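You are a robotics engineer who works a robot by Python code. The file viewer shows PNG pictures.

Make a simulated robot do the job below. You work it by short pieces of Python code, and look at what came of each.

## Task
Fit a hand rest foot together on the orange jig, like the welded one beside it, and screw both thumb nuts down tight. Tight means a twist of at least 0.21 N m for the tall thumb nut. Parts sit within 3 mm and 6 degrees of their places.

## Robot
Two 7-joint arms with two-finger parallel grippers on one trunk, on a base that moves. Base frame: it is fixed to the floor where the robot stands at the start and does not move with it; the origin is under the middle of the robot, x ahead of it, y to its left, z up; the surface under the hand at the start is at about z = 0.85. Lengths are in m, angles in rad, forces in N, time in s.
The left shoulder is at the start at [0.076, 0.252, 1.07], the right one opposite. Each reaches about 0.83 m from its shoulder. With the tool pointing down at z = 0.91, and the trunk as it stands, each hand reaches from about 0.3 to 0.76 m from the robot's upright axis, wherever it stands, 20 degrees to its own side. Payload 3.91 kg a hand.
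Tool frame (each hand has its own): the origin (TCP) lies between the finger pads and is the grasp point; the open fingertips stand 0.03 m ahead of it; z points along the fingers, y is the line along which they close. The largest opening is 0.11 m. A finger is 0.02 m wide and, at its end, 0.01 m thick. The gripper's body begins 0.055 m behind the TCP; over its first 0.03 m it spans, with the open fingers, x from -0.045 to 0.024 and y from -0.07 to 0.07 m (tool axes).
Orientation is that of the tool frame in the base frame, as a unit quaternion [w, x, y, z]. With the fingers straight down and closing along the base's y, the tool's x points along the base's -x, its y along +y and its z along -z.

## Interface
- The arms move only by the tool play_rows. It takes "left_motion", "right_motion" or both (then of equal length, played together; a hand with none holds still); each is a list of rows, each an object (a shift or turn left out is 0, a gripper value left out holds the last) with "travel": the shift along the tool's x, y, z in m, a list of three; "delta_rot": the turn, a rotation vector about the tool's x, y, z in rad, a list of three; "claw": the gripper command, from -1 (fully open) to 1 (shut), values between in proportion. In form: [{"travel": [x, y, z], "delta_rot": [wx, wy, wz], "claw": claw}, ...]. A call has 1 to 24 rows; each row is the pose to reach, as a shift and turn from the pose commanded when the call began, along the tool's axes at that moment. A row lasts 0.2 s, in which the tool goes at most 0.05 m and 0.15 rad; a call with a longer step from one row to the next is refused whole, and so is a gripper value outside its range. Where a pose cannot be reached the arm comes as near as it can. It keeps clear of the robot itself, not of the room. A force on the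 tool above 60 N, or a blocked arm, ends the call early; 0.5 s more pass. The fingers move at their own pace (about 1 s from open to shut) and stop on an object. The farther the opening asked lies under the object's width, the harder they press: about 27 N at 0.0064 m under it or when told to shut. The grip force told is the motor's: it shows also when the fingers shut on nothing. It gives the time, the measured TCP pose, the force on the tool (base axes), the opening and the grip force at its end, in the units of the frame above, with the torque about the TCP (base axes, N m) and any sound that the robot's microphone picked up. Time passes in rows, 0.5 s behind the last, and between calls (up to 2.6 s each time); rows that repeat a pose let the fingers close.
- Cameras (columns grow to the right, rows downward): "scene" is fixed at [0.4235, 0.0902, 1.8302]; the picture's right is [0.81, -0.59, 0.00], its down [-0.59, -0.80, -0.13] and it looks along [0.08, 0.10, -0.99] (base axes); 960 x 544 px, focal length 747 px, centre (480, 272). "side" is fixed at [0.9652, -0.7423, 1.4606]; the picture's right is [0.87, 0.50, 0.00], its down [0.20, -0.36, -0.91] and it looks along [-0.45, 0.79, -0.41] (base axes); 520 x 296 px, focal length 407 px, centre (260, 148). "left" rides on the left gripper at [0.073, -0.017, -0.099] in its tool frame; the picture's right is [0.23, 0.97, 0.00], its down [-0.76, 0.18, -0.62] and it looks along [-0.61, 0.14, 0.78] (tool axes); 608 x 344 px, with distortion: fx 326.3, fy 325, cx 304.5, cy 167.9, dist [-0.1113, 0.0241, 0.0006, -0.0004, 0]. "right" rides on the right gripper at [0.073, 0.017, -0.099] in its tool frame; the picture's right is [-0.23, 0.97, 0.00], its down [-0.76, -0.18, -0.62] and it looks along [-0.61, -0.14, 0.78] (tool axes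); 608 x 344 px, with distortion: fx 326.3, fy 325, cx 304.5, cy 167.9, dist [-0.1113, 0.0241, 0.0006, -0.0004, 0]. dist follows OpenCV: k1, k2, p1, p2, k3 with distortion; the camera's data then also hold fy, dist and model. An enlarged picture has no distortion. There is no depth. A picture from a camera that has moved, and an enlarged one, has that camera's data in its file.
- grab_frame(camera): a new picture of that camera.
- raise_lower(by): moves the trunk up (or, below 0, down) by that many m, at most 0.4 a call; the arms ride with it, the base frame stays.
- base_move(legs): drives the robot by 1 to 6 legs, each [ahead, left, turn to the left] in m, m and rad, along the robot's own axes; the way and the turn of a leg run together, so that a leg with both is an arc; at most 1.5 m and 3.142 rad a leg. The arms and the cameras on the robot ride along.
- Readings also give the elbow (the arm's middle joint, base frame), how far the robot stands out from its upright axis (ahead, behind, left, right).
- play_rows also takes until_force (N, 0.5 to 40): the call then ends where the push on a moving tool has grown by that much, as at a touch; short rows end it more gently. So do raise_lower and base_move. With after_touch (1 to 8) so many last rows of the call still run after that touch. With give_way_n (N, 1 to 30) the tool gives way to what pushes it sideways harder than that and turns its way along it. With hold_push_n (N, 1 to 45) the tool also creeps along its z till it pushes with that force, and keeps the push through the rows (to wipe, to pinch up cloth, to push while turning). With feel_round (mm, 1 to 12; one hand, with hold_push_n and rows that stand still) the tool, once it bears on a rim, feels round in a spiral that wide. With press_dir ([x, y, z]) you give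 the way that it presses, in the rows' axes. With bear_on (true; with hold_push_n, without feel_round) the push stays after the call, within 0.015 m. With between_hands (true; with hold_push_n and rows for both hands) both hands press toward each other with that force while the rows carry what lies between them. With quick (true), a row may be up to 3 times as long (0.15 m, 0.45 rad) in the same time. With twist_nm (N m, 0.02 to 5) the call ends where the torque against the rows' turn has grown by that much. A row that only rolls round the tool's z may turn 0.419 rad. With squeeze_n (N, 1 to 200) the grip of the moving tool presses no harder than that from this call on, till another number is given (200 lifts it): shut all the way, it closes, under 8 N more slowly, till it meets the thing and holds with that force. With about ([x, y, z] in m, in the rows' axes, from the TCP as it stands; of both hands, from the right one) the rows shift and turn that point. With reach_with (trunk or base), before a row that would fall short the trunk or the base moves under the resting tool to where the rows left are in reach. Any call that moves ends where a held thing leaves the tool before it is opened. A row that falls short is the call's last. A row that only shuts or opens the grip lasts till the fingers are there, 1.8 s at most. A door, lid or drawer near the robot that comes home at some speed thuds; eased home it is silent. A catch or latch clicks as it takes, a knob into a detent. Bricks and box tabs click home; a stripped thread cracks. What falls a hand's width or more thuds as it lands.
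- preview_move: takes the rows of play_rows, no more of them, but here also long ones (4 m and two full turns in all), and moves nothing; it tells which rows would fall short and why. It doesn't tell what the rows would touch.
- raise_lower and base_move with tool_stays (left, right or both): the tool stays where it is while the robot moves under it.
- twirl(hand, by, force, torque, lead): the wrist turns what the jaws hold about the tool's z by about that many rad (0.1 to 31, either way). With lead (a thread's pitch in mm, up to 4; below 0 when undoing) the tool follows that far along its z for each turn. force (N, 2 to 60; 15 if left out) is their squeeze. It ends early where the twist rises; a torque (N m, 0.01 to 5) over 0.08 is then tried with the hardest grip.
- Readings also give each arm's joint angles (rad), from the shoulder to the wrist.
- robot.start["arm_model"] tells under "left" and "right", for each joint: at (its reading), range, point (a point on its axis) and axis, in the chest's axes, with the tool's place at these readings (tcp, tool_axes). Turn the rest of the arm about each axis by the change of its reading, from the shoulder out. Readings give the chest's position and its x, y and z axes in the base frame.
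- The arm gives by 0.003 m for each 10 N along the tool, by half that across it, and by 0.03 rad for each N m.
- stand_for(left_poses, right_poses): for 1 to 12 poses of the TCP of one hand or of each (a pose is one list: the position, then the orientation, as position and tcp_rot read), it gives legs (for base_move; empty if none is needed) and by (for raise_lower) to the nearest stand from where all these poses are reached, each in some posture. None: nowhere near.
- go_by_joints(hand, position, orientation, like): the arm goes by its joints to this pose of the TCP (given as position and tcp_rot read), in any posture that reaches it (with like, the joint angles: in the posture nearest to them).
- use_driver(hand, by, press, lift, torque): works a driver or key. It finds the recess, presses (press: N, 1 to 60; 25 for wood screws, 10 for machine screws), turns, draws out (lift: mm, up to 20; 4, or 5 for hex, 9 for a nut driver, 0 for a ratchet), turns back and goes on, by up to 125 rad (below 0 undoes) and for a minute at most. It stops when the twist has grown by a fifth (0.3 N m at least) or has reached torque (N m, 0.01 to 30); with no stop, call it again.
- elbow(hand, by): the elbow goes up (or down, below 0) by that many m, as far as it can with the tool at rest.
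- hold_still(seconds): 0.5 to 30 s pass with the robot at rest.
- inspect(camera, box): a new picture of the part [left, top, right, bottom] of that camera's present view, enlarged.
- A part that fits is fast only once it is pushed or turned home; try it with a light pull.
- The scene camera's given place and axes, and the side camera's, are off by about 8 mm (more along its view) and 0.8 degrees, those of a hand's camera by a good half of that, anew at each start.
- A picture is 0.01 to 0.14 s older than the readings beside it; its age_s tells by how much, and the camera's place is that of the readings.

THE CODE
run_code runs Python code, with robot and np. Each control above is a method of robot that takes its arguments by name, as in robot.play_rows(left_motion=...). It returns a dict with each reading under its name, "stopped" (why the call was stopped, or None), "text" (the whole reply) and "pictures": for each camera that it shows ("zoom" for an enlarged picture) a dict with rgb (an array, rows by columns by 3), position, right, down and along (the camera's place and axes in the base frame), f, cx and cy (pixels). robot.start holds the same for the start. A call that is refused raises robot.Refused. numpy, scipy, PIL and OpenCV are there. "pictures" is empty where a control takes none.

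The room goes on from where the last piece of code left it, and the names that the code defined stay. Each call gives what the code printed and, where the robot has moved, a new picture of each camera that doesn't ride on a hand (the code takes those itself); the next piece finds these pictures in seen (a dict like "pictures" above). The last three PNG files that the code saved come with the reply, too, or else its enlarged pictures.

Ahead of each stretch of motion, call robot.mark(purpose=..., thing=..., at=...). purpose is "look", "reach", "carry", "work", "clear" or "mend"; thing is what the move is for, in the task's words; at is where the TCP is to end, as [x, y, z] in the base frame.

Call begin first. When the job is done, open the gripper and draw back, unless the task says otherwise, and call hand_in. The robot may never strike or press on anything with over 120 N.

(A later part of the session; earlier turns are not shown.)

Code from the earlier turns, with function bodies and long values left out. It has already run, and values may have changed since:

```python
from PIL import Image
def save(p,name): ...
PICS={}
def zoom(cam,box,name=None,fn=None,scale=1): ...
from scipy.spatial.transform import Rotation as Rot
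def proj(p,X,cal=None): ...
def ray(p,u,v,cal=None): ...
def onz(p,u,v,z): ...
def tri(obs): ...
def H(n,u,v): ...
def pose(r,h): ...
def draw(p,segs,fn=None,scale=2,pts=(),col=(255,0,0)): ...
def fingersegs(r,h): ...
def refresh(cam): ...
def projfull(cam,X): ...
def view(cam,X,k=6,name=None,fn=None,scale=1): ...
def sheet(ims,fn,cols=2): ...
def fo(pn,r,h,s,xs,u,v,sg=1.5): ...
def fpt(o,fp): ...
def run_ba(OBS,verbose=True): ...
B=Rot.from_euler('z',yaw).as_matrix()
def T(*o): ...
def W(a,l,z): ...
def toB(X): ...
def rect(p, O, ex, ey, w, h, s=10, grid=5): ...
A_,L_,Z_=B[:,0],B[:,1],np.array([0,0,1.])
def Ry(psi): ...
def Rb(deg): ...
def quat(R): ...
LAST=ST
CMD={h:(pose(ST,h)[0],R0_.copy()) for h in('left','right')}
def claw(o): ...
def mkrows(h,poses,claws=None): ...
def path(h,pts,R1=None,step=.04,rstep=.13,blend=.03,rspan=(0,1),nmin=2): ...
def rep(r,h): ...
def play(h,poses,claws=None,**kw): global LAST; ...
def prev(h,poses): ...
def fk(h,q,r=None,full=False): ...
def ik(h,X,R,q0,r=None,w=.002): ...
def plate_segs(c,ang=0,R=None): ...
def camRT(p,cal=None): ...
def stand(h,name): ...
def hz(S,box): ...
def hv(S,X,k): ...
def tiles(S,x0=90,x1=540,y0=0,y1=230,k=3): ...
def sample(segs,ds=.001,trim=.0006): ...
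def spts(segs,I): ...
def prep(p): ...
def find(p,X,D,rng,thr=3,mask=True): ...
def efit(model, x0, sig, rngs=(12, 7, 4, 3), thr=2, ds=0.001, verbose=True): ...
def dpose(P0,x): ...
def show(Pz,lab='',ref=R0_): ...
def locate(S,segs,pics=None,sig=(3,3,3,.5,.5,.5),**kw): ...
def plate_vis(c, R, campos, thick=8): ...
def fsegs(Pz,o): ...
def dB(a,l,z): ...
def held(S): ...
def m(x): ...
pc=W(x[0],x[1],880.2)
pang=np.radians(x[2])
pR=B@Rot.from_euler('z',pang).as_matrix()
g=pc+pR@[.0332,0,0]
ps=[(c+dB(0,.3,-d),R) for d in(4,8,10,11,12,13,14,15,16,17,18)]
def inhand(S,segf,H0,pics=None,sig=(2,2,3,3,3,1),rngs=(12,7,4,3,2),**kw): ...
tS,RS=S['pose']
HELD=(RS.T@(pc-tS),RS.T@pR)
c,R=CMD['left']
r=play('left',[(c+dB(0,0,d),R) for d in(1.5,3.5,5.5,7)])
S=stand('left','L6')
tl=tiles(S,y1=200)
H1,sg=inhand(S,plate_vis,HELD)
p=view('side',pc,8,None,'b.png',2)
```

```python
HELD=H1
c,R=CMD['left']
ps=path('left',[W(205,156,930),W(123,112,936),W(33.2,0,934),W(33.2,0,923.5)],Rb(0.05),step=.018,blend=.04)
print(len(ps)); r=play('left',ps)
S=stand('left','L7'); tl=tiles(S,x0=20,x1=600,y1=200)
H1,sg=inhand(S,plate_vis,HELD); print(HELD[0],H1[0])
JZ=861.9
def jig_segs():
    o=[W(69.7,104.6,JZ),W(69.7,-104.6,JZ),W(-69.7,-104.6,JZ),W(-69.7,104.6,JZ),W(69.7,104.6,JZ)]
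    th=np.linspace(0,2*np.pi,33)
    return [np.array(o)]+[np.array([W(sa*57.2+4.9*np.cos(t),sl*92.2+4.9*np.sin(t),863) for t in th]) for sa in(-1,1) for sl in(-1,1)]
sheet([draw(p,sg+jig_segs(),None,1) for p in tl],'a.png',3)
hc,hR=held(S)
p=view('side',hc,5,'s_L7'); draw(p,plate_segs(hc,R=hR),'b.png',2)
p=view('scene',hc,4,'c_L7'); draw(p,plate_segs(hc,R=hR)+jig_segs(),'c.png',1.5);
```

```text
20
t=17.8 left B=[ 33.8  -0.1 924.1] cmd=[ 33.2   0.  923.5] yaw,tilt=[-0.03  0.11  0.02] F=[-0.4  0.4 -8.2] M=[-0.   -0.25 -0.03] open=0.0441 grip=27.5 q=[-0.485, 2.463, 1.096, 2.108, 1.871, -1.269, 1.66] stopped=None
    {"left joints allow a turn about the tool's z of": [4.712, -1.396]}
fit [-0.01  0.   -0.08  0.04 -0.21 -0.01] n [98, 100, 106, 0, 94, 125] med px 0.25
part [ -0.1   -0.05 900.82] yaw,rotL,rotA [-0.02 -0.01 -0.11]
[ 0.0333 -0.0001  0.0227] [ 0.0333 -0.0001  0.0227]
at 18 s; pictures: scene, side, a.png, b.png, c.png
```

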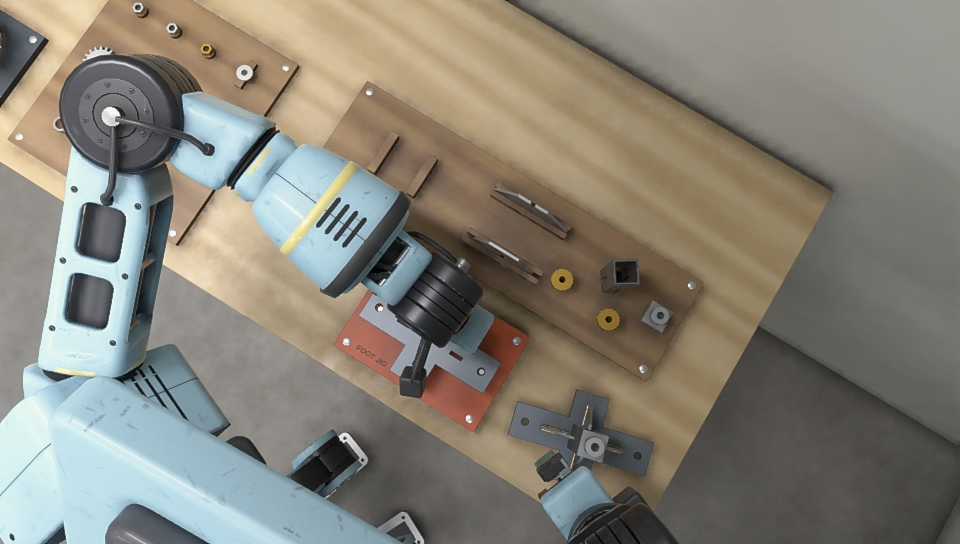

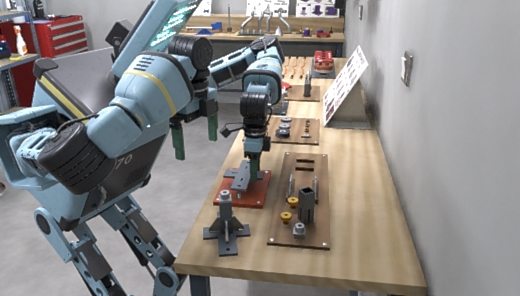

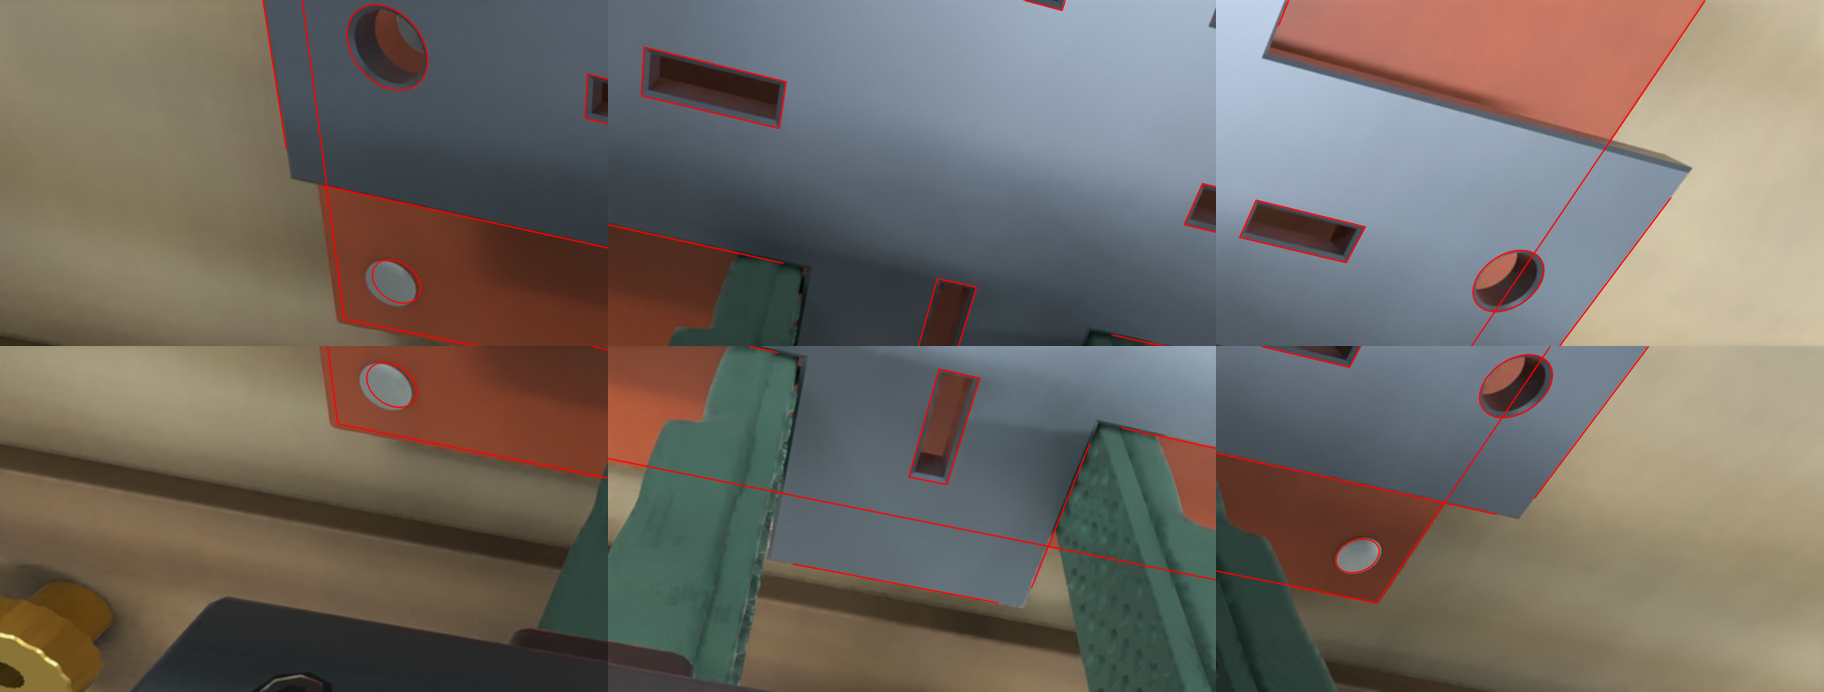

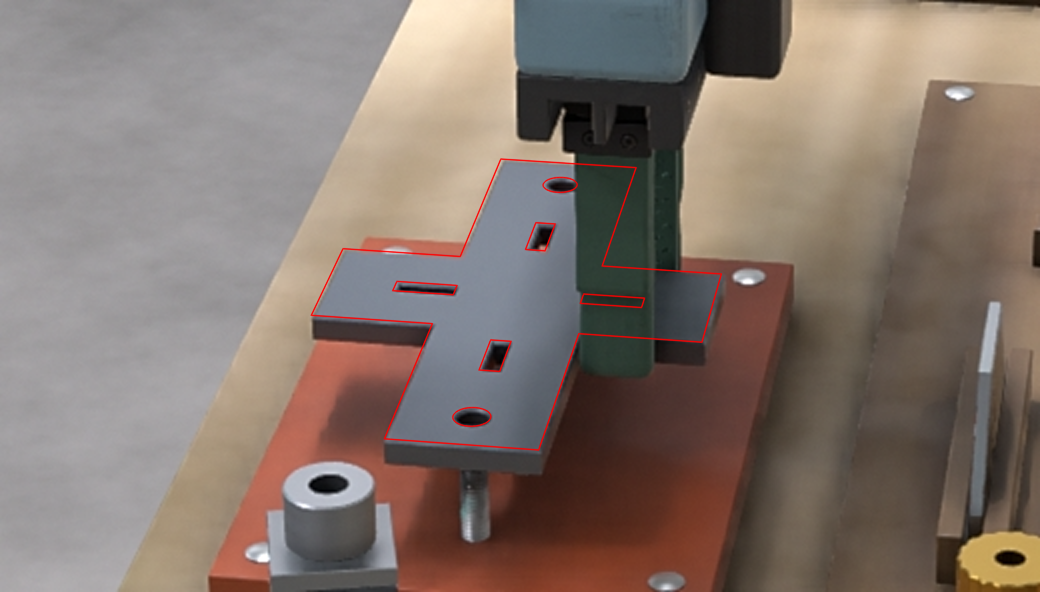

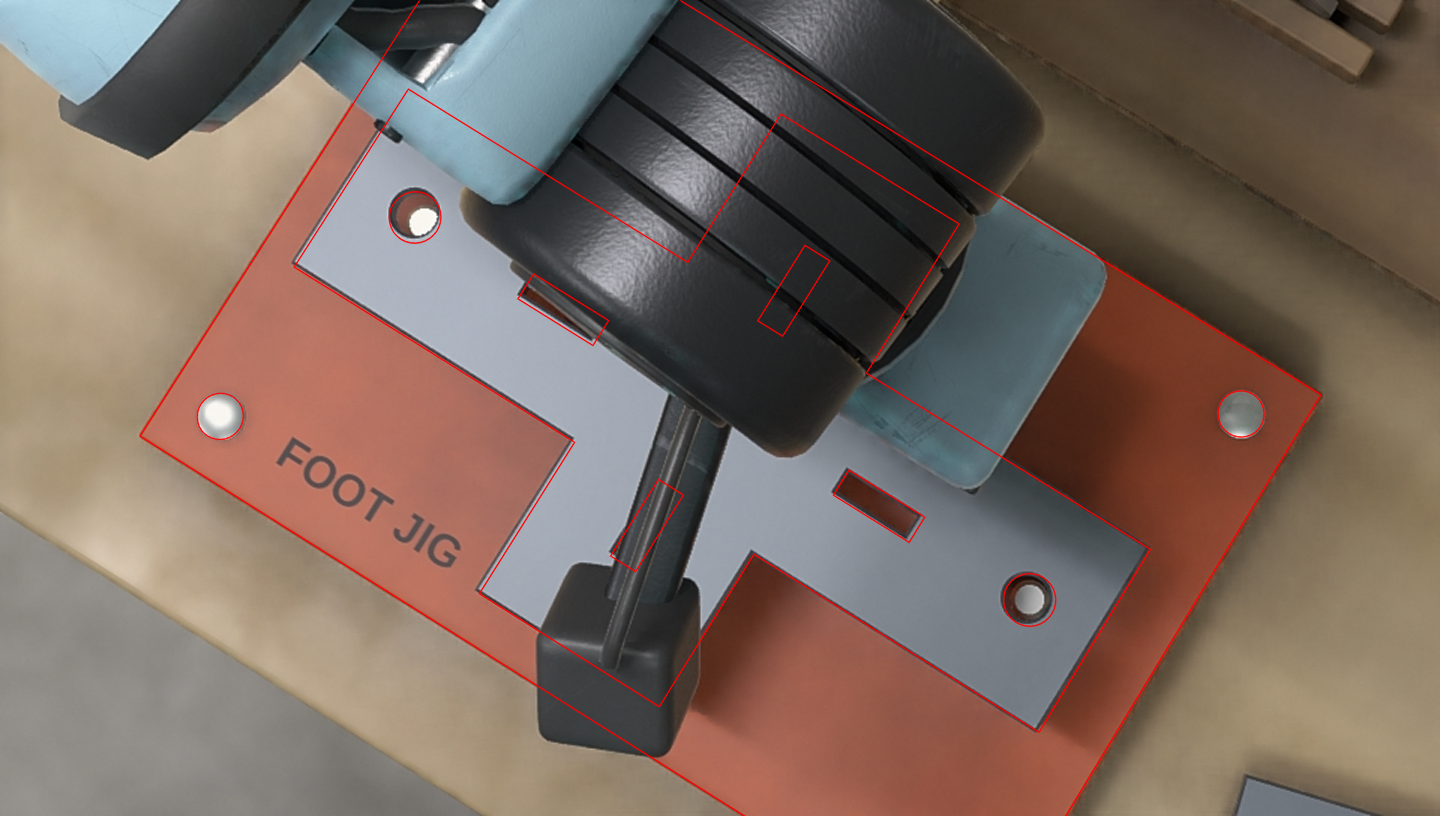

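```python
def m(x):
    c=W(*x[:3]); R=B@Rot.from_euler('z',x[3],degrees=True).as_matrix()
    return [(PICS['c_L7'],plate_segs(c,R=R)),(PICS['s_L7'],plate_segs(c,R=R))]
x=efit(m,[0.1,.6,899.5,0],[3,3,3,3],rngs=(4,3,2))
th=np.linspace(0,2*np.pi,33)
def circ(c,rad,R=np.eye(3),n=33):
    t=np.linspace(0,2*np.pi,n); return c+np.c_[np.cos(t),np.sin(t),0*t]@R.T*rad/1000
STUD={}
for n,s in(('st_L',1),('st_R',-1)):
    y=efit(lambda y:[(PICS['c_'+n],[circ(W(y[0],y[1],886.3),y[2])])],[0,s*74.2,3.1],[1,1,1],rngs=(3,2)); STUD[s]=y[:2]
mid=(STUD[1]+STUD[-1])/2; sang=-np.degrees((STUD[1][0]-STUD[-1][0])/148.3)
d=mid-x[:2]; da=sang-x[3]; print('corr',d,da)
assert np.abs(d).max()<1.5 and abs(da)<.5
c,R=CMD['left']; R1=Rot.from_euler('z',da,degrees=True).as_matrix()@R; dl=d[1]+33.2*np.radians(da)
drop=x[2]-8-JZ; print('drop',drop)
ps=[(c+dB(d[0],dl,-z),R1) for z in(1,3,5,7,9,12,16,20,24,27,29,31,32.5,34)]
r=play('left',ps,until_force=5)
p=view('side',W(0,0,870),5,None,'b.png',2); p=view('scene',W(0,0,870),4,None,'c.png',1.5)
```

```text
fit [  0.4    0.65 899.95  -0.23] n [567, 627] med px 0.5
fit [ 0.01 74.02  3.06] n [32] med px 0.04
fit [  0.04 -74.27   3.04] n [32] med px 0.02
corr [-0.3831 -0.7791] 0.24642616971673084
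drop 30.05476500247562
t=21.1 left B=[ 33.7  -1.1 895. ] cmd=[ 33.7  -1.1 895. ] yaw,tilt=[-0.03  0.23  0.04] F=[ 0.8  0.6 -5.5] M=[ 0.06 -0.18 -0.05] open=0.0441 grip=26.9 q=[-0.529, 2.482, 1.052, 2.114, 1.808, -1.21, 1.684] stopped=stopped in row 14 (left hand): the force on the tool changed by as much as was asked; the commanded pose now lies on the row's line, as far along as the tool got
    {"left joints allow a turn about the tool's z of": [4.712, -1.222], 'stopped in row 14 (left hand)': "the force on the tool changed by as much as was asked; the commanded pose now lies on the row's line, as far along as the tool got"}
at 21 s; pictures: scene, side, b.png, c.png
```

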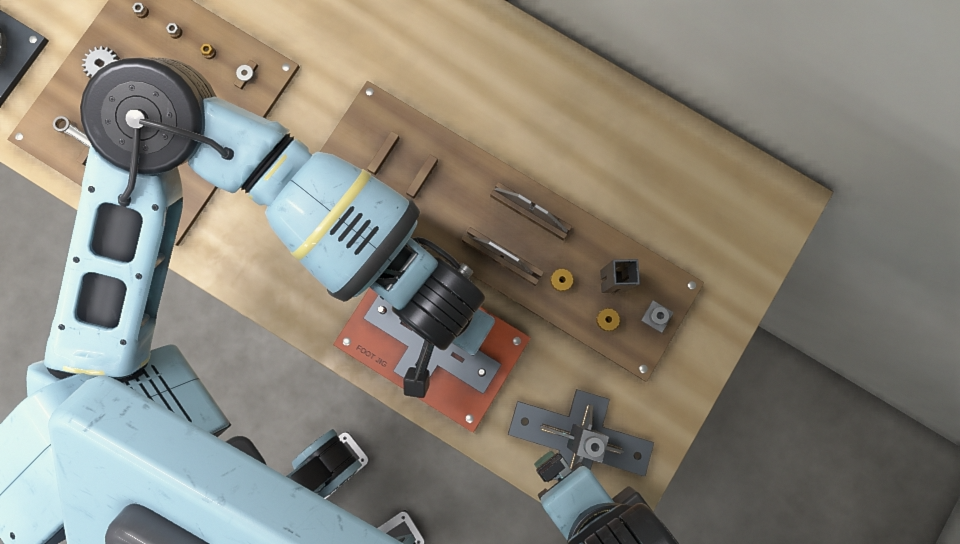

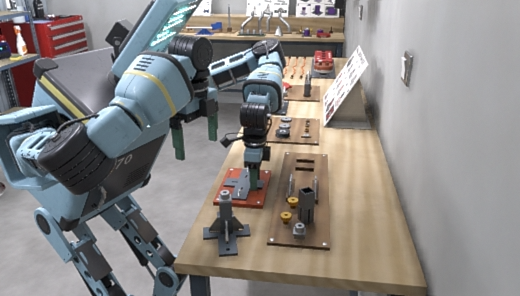

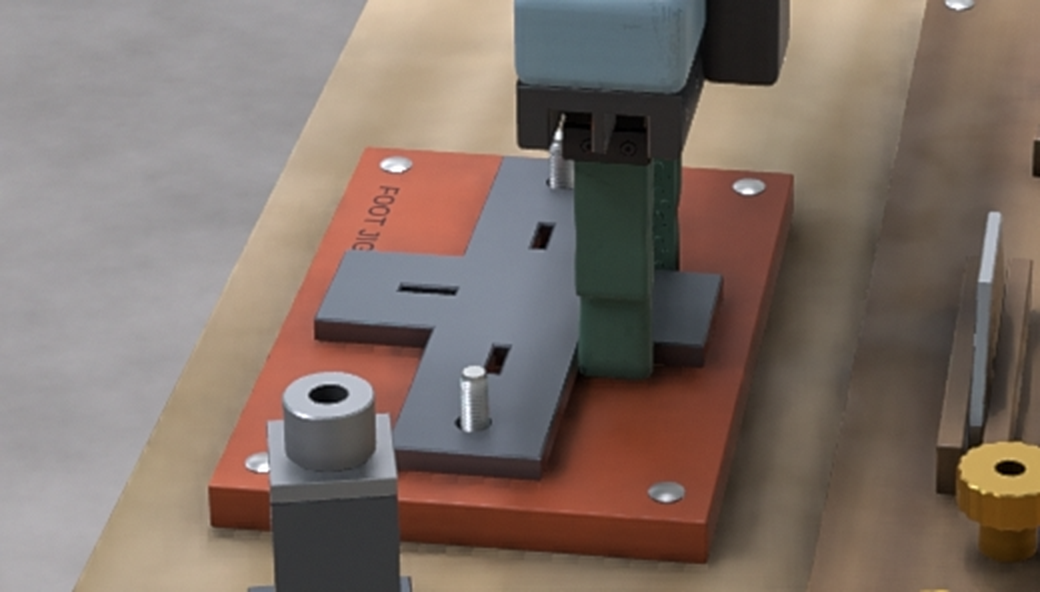

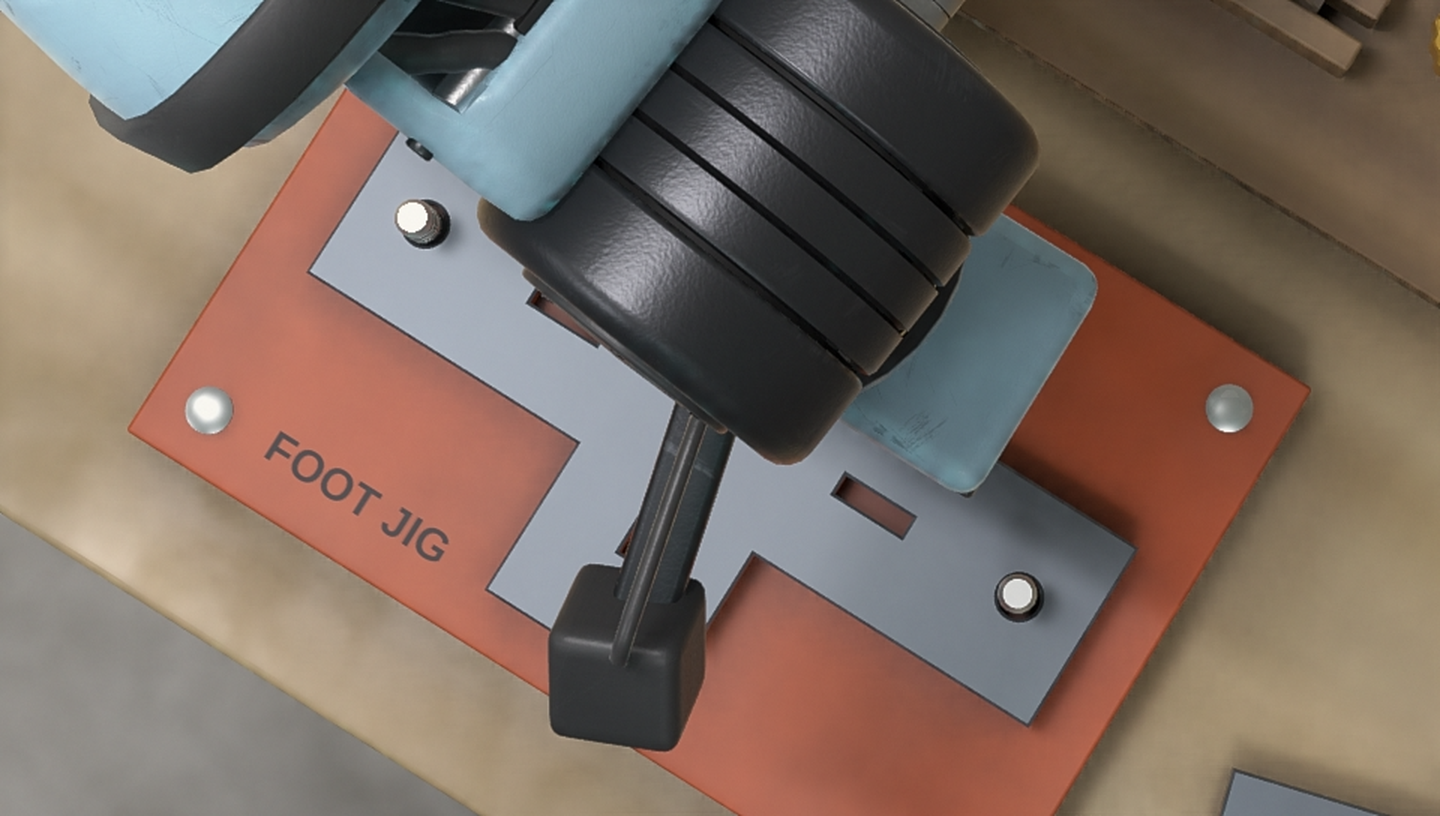

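```python
def fit_plate(x0=(0,0,870,0)):
    pa=view('scene',W(0,0,870),4); pb=view('side',W(0,0,870),5)
    def m(x):
        c=W(*x[:3]); R=B@Rot.from_euler('z',x[3],degrees=True).as_matrix()
        return [(pa,plate_segs(c,R=R)),(pb,plate_segs(c,R=R))]
    return efit(m,x0,[3,3,3,3],rngs=(4,3,2))
x=fit_plate()
CMD['left']=(W(33.2+d[0],dl,x[2]+22.7+.9),R1); show(CMD['left'])
c=CMD['left'][0]
seq=[(c+[0,0,.055],R1),(W(210.7,-20.3,948),Rb(-90)),(W(210.7,-20.3,917),Rb(-90)),(W(210.7,-20.3,945),Rb(-90)),(W(190,0,975),Rb(-90)),(W(0,0,975),Rb(-90)),(W(0,0,920),Rb(-90)),(W(140,-6,950),Rb(-90)),(W(140,-6,917),Rb(-90)),(W(-14,0,980),Rb(0)),(W(-14,0,920),Rb(0))]
prev('left',seq);
```

```text
fit [  0.17  -0.93 870.33  -0.27] n [575, 618] med px 0.46
 [ 32.82  -0.64 893.93] yaw,rotL,rotA [ 0.3  0.  -0. ]
left hand would fall short: row 2 (row 2: joint 2 at its end (1 is at the shoulder); short by 0.004 m and 0.035 rad; another posture of the arm reaches the last pose; with reach_with the robot looks for a place from which the rows are in reach)
at 21 s; pictures: scene, side, 137_zoom.png, 138_zoom.png
```

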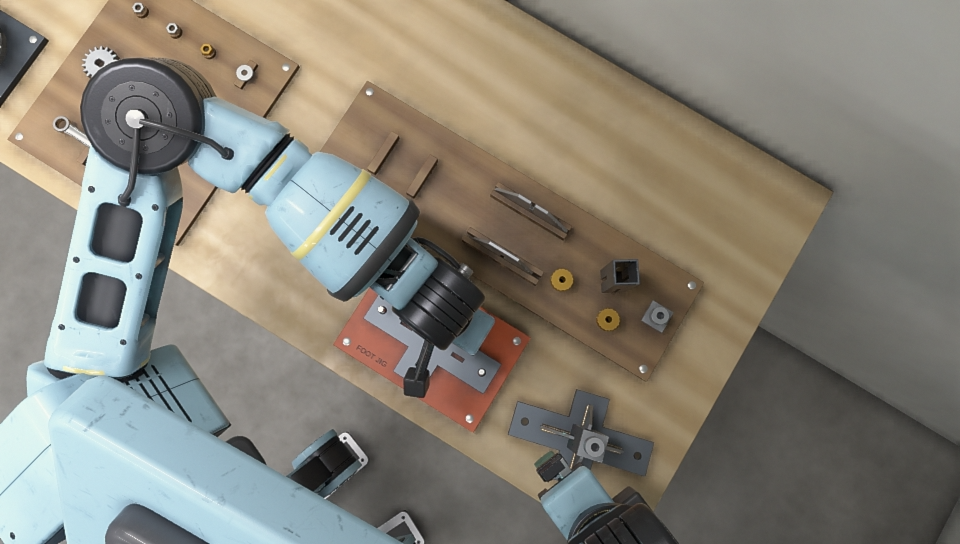

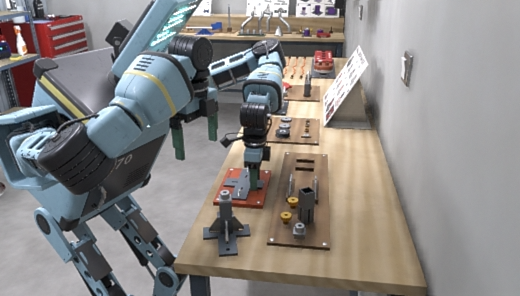

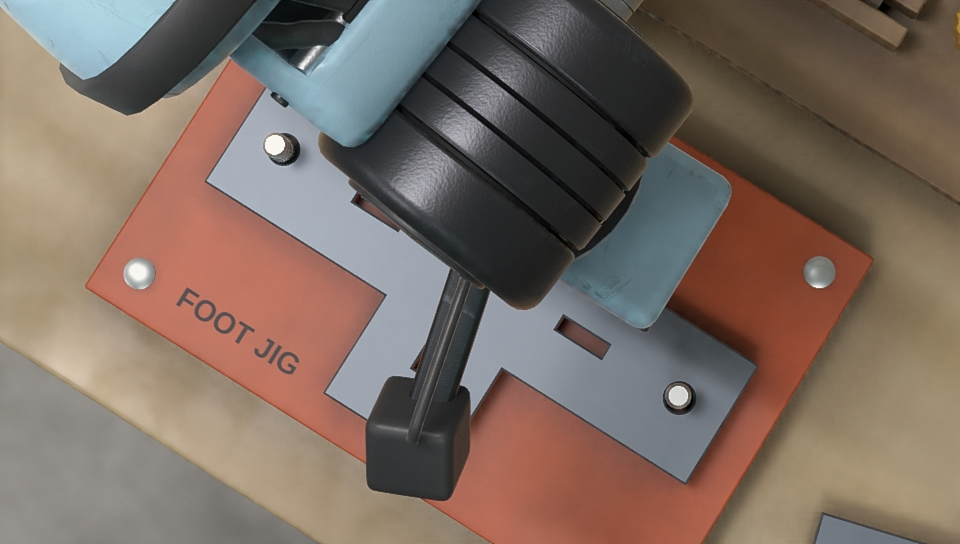

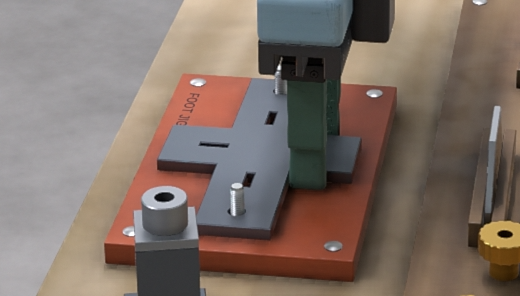

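```python
c,R=CMD['left']
robot.mark(purpose='clear',thing='base plate',at=(c+[0,0,.03]).tolist())
r=play('left',[(c-[0,0,.001],R)],[claw(.056)])
gl=W(210.7,-6.3,918)
robot.mark(purpose='reach',thing='long rib (notch on top)',at=gl.tolist())
ps=path('left',[W(36,0,956),W(210.7,0,956),W(210.7,-6.3,944)],Rb(-90),step=.04,rstep=.14,blend=.035,rspan=(.08,.95))
print(len(ps)); prev('left',ps)
n=len(ps); cl=[claw(.056) if i<n*.35 else claw(.024) for i in range(n)]
r=play('left',ps,cl)
def rib_outline(long):
    Lh=54 if long else 44; tc=38.1 if long else 28.1
    # (along, down from top)
    if long: top=[(-21,0),(-2.6,0),(-2.6,21.5),(2.6,21.5),(2.6,0),(21,0)]; bot=[]
    else: top=[(-21,0),(21,0)]; bot=[(2.6,42),(2.6,20.7),(-2.6,20.7),(-2.6,42)]
    return np.array(top+[(Lh,33.5),(Lh,42),(tc+8,42),(tc+8,49),(tc-8,49),(tc-8,42)]+bot+[(-tc+8,42),(-tc+8,49),(-tc-8,49),(-tc-8,42),(-Lh,42),(-Lh,33.5),(-21,0)],float)
def rib_segs(c,R,long):
    # part axes: x thickness, y along, z up; origin top centre
    o=rib_outline(long)
    return [np.c_[np.full(len(o),s*2.),o[:,0],-o[:,1]]/1000@R.T+c for s in(-1,1)]
S=stand('left','L8'); tl=tiles(S,y1=200)
lr=W(210.7,-20.3,907.4); sr=W(140.8,-20.2,907.4)
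sheet([draw(p,rib_segs(lr,B,1)+rib_segs(sr,B,0),None,1) for p in tl],'a.png',3)
p=view('side',lr,6); draw(p,fsegs(S['pose'],r['left_opening']),'b.png',2);
p=view('scene',W(0,0,870),5,'c_placed'); draw(p,plate_segs(W(0,-.5,870)),'c.png',1.5);
```

```text
t=21.8 left B=[ 32.1  -1.4 894.8] cmd=[ 32.8  -0.6 892.9] yaw,tilt=[0.31 0.23 0.04] F=[0.3 0.5 2.3] M=[-0.03 -0.03 -0.03] open=0.0559 grip=0.1 q=[-0.55, 2.473, 1.077, 2.117, 1.796, -1.229, 1.7] stopped=None
    {"left joints allow a turn about the tool's z of": [4.712, -1.222]}
18
every row is in reach
t=25.7 left B=[210.4  -6.3 942.6] cmd=[210.7  -6.3 944. ] yaw,tilt=[-89.83   0.03   0.25] F=[-0.2 -0.2 -0.9] M=[-0.01 -0.01  0.04] open=0.0238 grip=0.1 q=[-0.691, 2.553, 1.244, 1.408, 1.857, -1.485, -0.429] stopped=None
    {"left joints allow a turn about the tool's z of": [2.618, -3.316]}
at 26 s; pictures: scene, side, a.png, b.png, c.png
```

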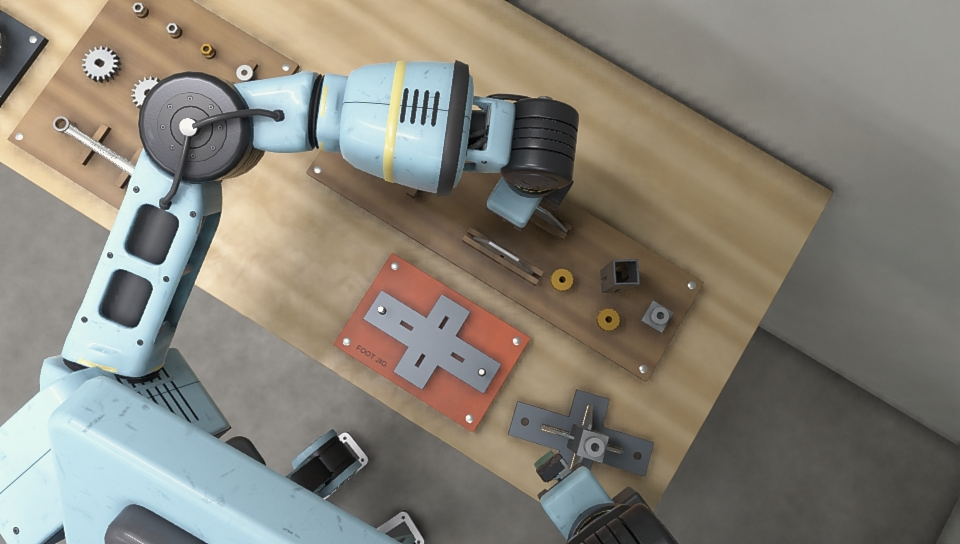

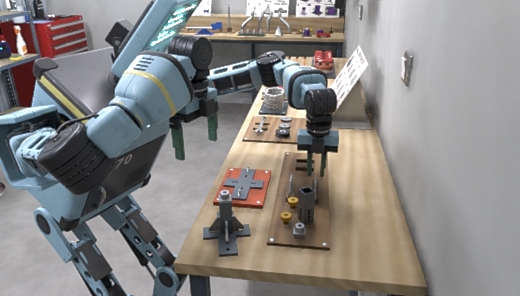

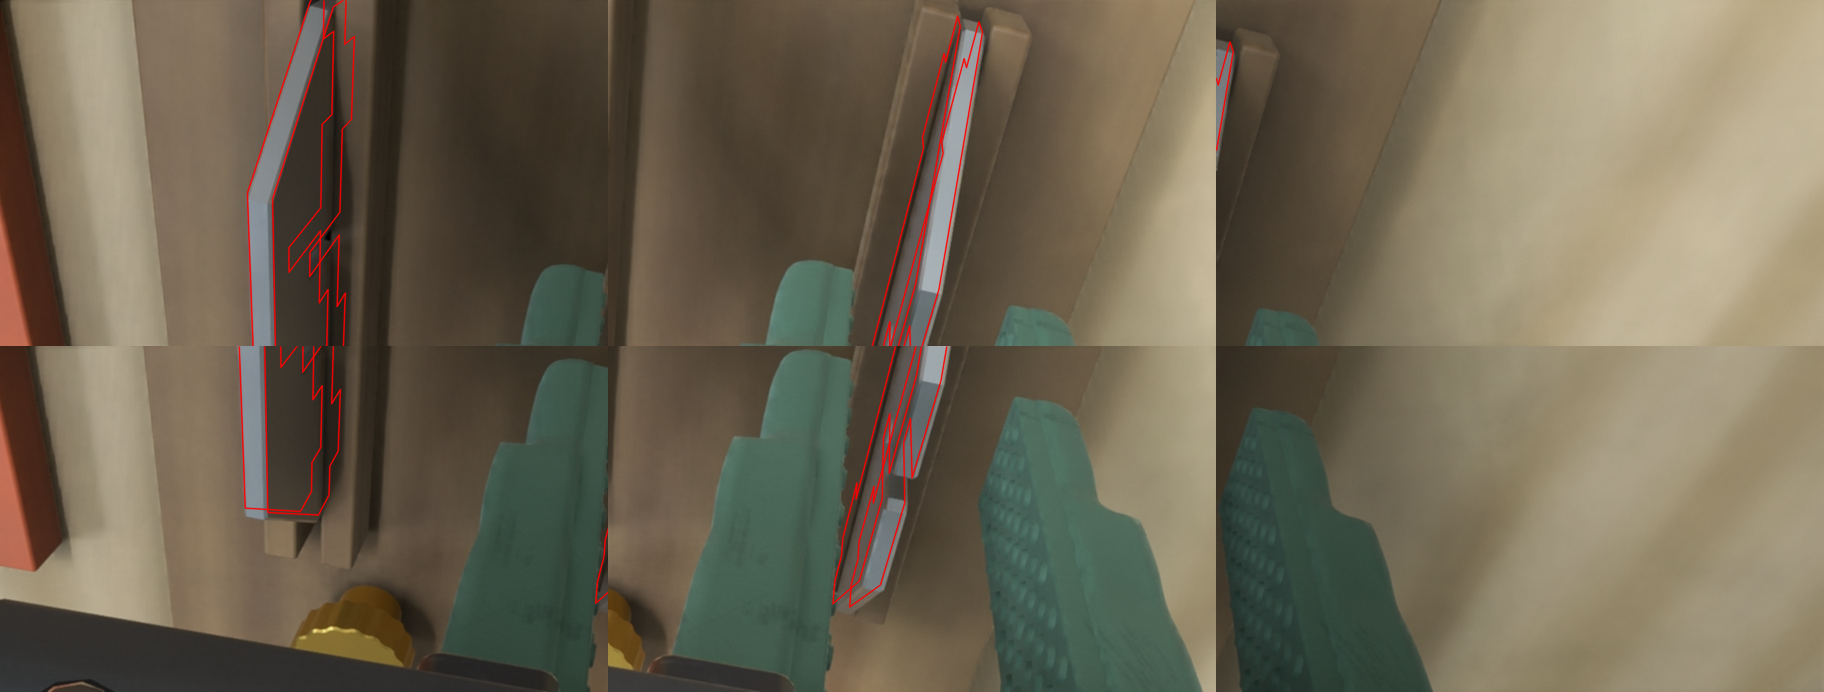

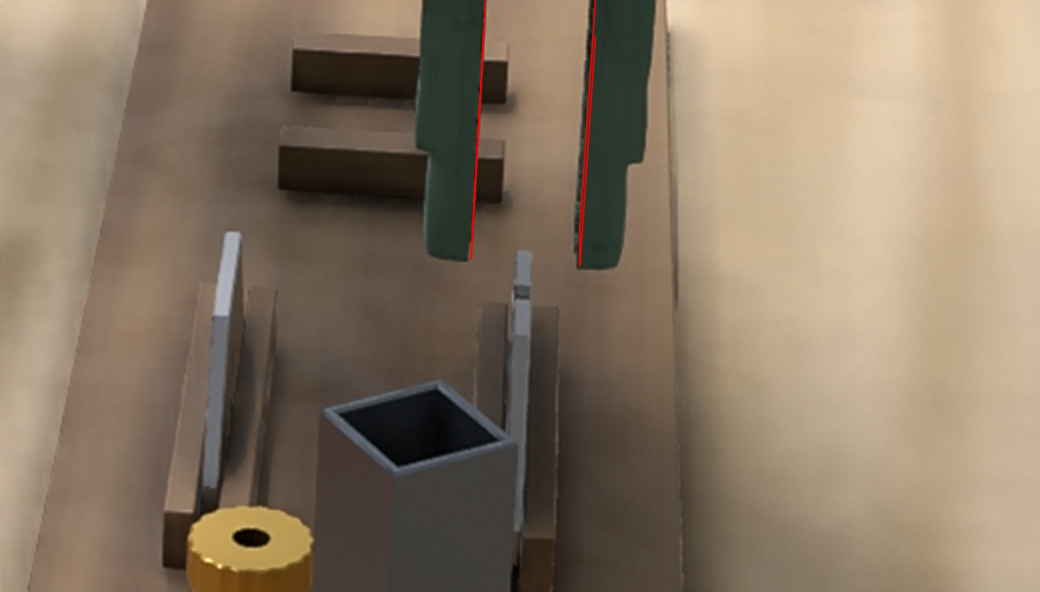

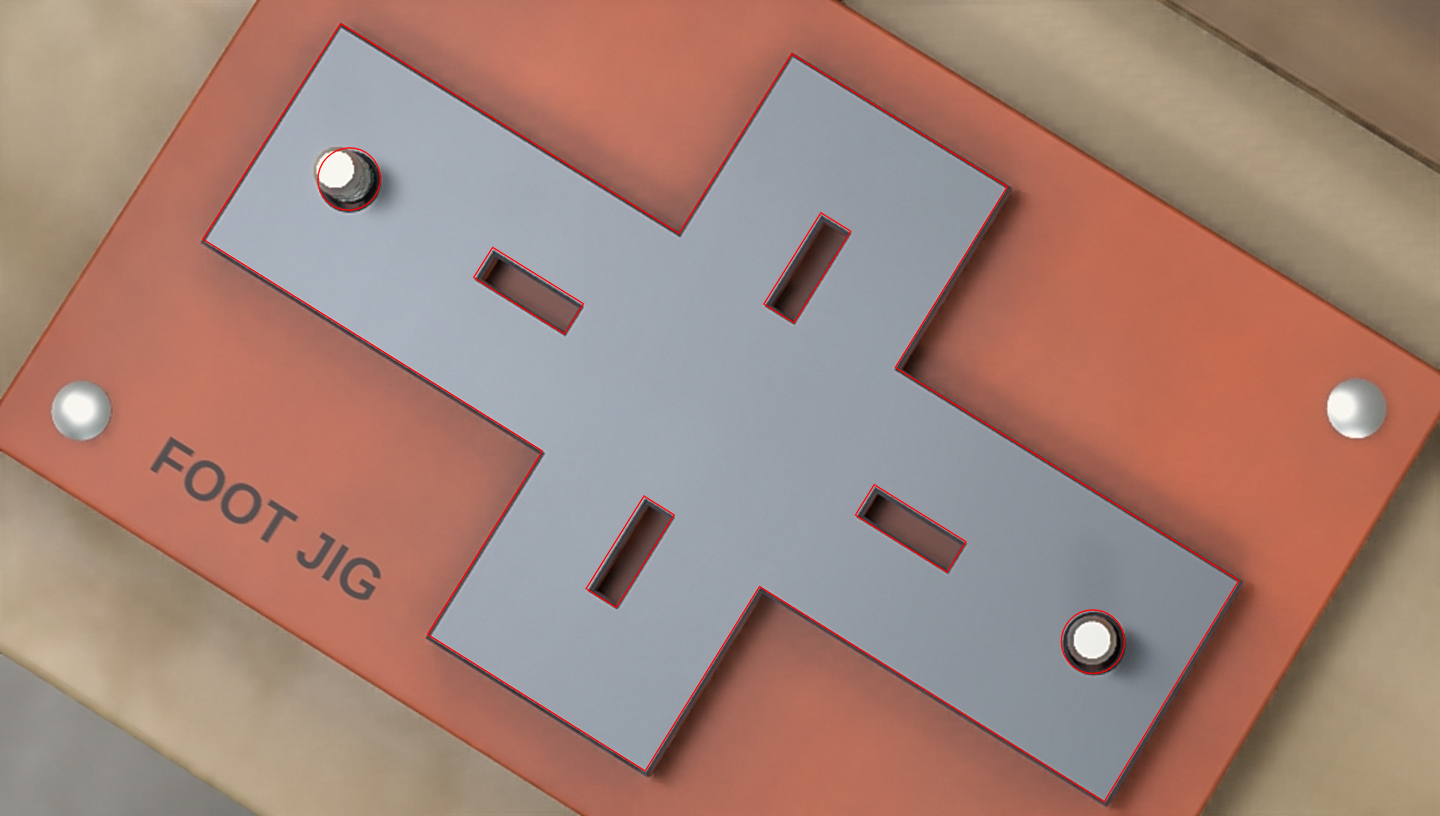

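```python
x=efit(lambda x:[(PICS['c_placed'],plate_segs(W(x[0],x[1],870),np.radians(x[2])))],[0,-.5,0],[2,2,2],rngs=(3,2))
PC=W(x[0],x[1],870); PANG=x[2]; PR=B@Rot.from_euler('z',PANG,degrees=True).as_matrix()
c,R=CMD['left']
r=play('left',path('left',[c+dB(.3,0,-26)],step=.012))
r=play('left',[CMD['left']],[1])
assert .001<r['left_opening']<.006 and not r['stopped']
S=stand('left','L9'); tiles(S,x0=200,x1=400,y1=200)
c,R=CMD['left']; tgt=PC+PR@[0,.014,.066]
robot.mark(purpose='carry',thing='long rib into the slots of the base plate',at=(tgt-[0,0,.013]).tolist())
ps=path('left',[c+dB(0,12,60),tgt+[0,0,.045],tgt],Rb(-90+PANG),step=.03,blend=.03)
print(len(ps)); pr=prev('left',ps)
if 'every row' in pr['text']:
    r=play('left',ps)
    S=stand('left','L10'); tl=tiles(S,y1=200)
    sg=plate_vis(PC,PR,camRT(tl[0])[1])
    locate(S,sg,sig=(3,3,3,.5,.05,.05)); locate(S,sg,sig=(3,3,3,1,1,1),rngs=(4,3,2),thr=1)
    HELD=(R.T@(lr-c),R.T@B); hc,hR=held(S)
    sheet([draw(p,sg+rib_segs(hc,hR,1),None,1) for p in tl],'a.png',3)
    p=view('side',W(0,0,885),6,'s_L10'); draw(p,[],'b.png',2)
    p=view('scene',W(0,0,885),5,'c_L10'); draw(p,[],'c.png',1.5)
```

```text
fit [-0.24 -0.79  0.  ] n [838] med px 0.54
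t=26.7 left B=[209.5  -7.7 917.9] cmd=[211.   -6.3 918. ] yaw,tilt=[-89.83  -0.06   0.32] F=[ 0.8 -0.5 -0.3] M=[ 0.    0.   -0.03] open=0.0238 grip=0.0 q=[-0.744, 2.55, 1.253, 1.415, 1.819, -1.452, -0.419] stopped=None
    {"left joints allow a turn about the tool's z of": [2.618, -3.316]}
t=27.5 left B=[209.6  -7.7 917.9] cmd=[211.   -6.3 918. ] yaw,tilt=[-89.83  -0.06   0.32] F=[-0.2 -0.2  0.2] M=[ 0.02  0.   -0.02] open=0.0037 grip=26.7 q=[-0.744, 2.55, 1.253, 1.415, 1.819, -1.452, -0.419] stopped=None
    {'left_mean force': [0.04, 0.08, 0.01], 'right_mean force': [0.02, -0.18, -0.04], "left joints allow a turn about the tool's z of": [2.618, -3.316]}
14
every row is in reach
t=30.8 left B=[ -0.5  12.5 935.9] cmd=[ -0.2  13.2 936. ] yaw,tilt=[-89.83  -0.06   0.32] F=[-0.1  0.1 -1.7] M=[ 0.01 -0.    0.02] open=0.0034 grip=26.9 q=[-0.559, 2.398, 1.257, 2.231, 1.84, -1.381, 0.216] stopped=None
    {"left joints allow a turn about the tool's z of": [3.142, -2.793]}
fit [-0.98  0.42 -1.83 -0.36  0.01 -0.05] n [77, 125, 57, 84, 139, 73] med px 0.46
tool seen [ -1.22  13.63 934.17] yaw,rotL,rotA [-89.89  -0.05  -0.05]
cmd [ -0.24  13.21 936.  ] yaw,rotL,rotA [-90.   0.  -0.]
read [ -0.49  12.54 935.9 ] yaw,rotL,rotA [-89.83  -0.06   0.32]
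fit [ 0.26  0.53 -0.1  -0.46  0.18 -0.14] n [82, 140, 59, 92, 144, 73] med px 0.26
tool seen [ -0.96  14.16 934.07] yaw,rotL,rotA [-90.03   0.13  -0.51]
cmd [ -0.24  13.21 936.  ] yaw,rotL,rotA [-90.   0.  -0.]
read [ -0.49  12.54 935.9 ] yaw,rotL,rotA [-89.83  -0.06   0.32]
at 31 s; pictures: scene, side, a.png, b.png, c.png
```

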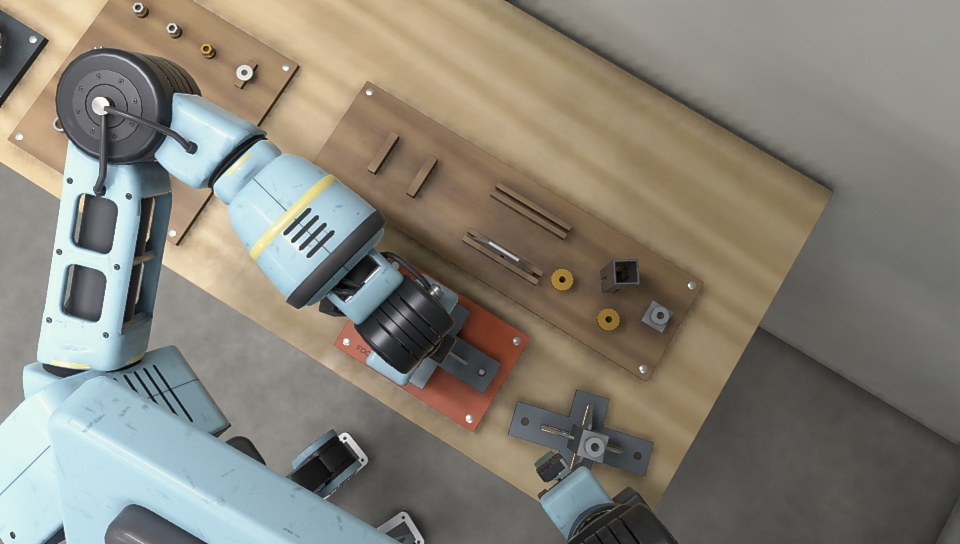

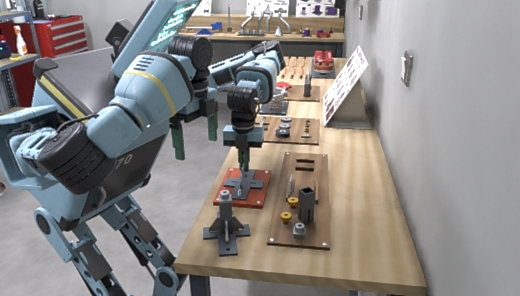

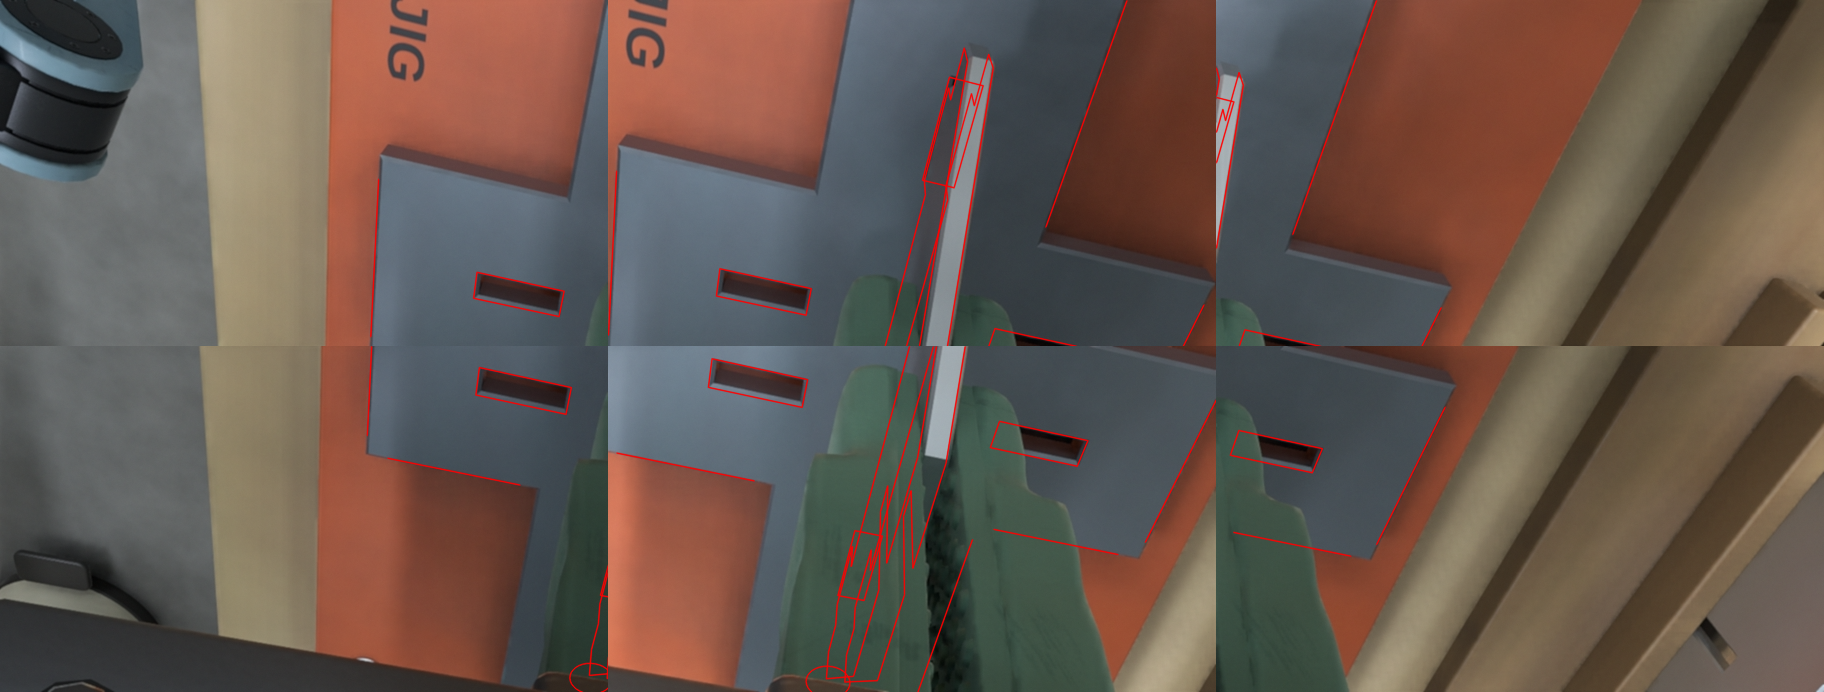

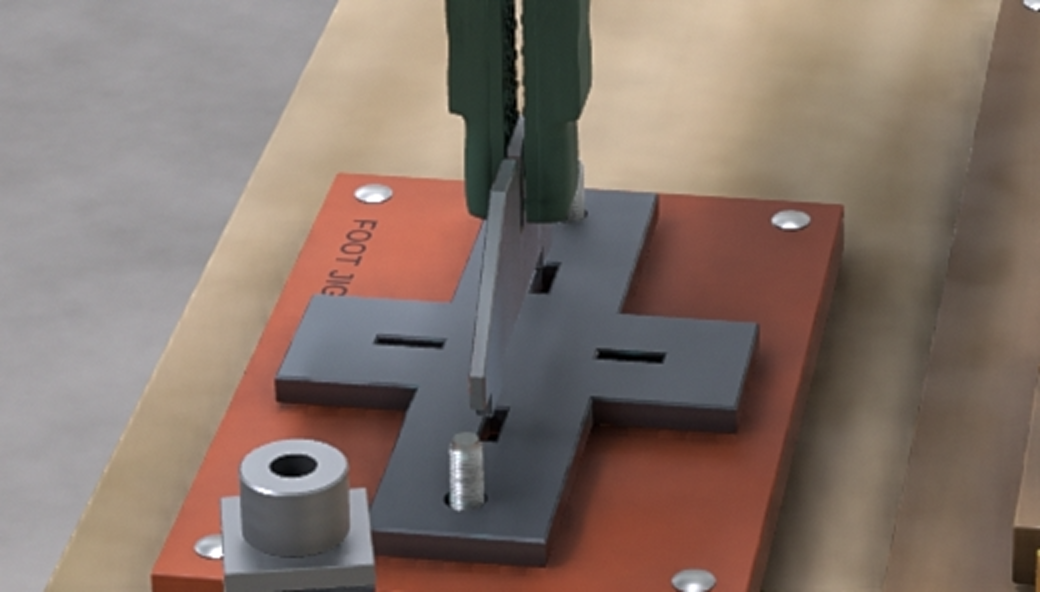

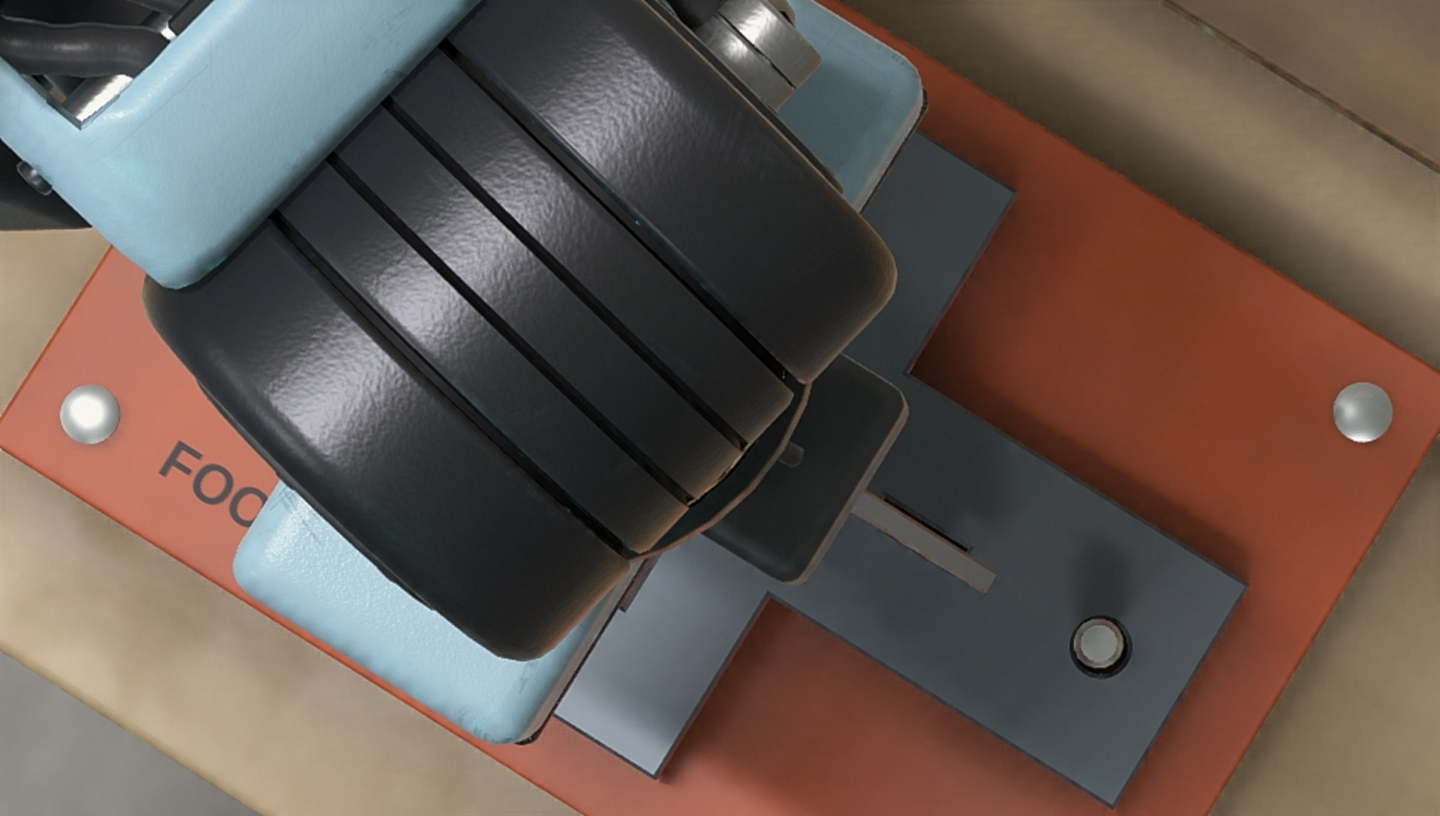

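```python
def enh(im,lo=1,hi=99.5):
    a,b=np.percentile(im,[lo,hi]); return np.clip((im.astype(float)-a)/(b-a)*255,0,255).astype(np.uint8)
p=view('scene',W(0,-45,885),8,'c_L10b'); Image.fromarray(enh(rect(p,PC+PR@[0,-.054,.021],-L_,-A_,60,30,20))).save('a.png')
h1=hv(S,W(0,50,888),7); h2=hv(S,W(0,21,922),7)
sheet([enh(draw(h1,[],None,2)),enh(draw(h2,[],None,2))],'b.png',1)
ps_=view('side',W(0,-20,895),10,'s_L10b'); Image.fromarray(enh(draw(ps_,[],None,3))).save('c.png')
```

```text
at 31 s; pictures: a.png, b.png, c.png
```

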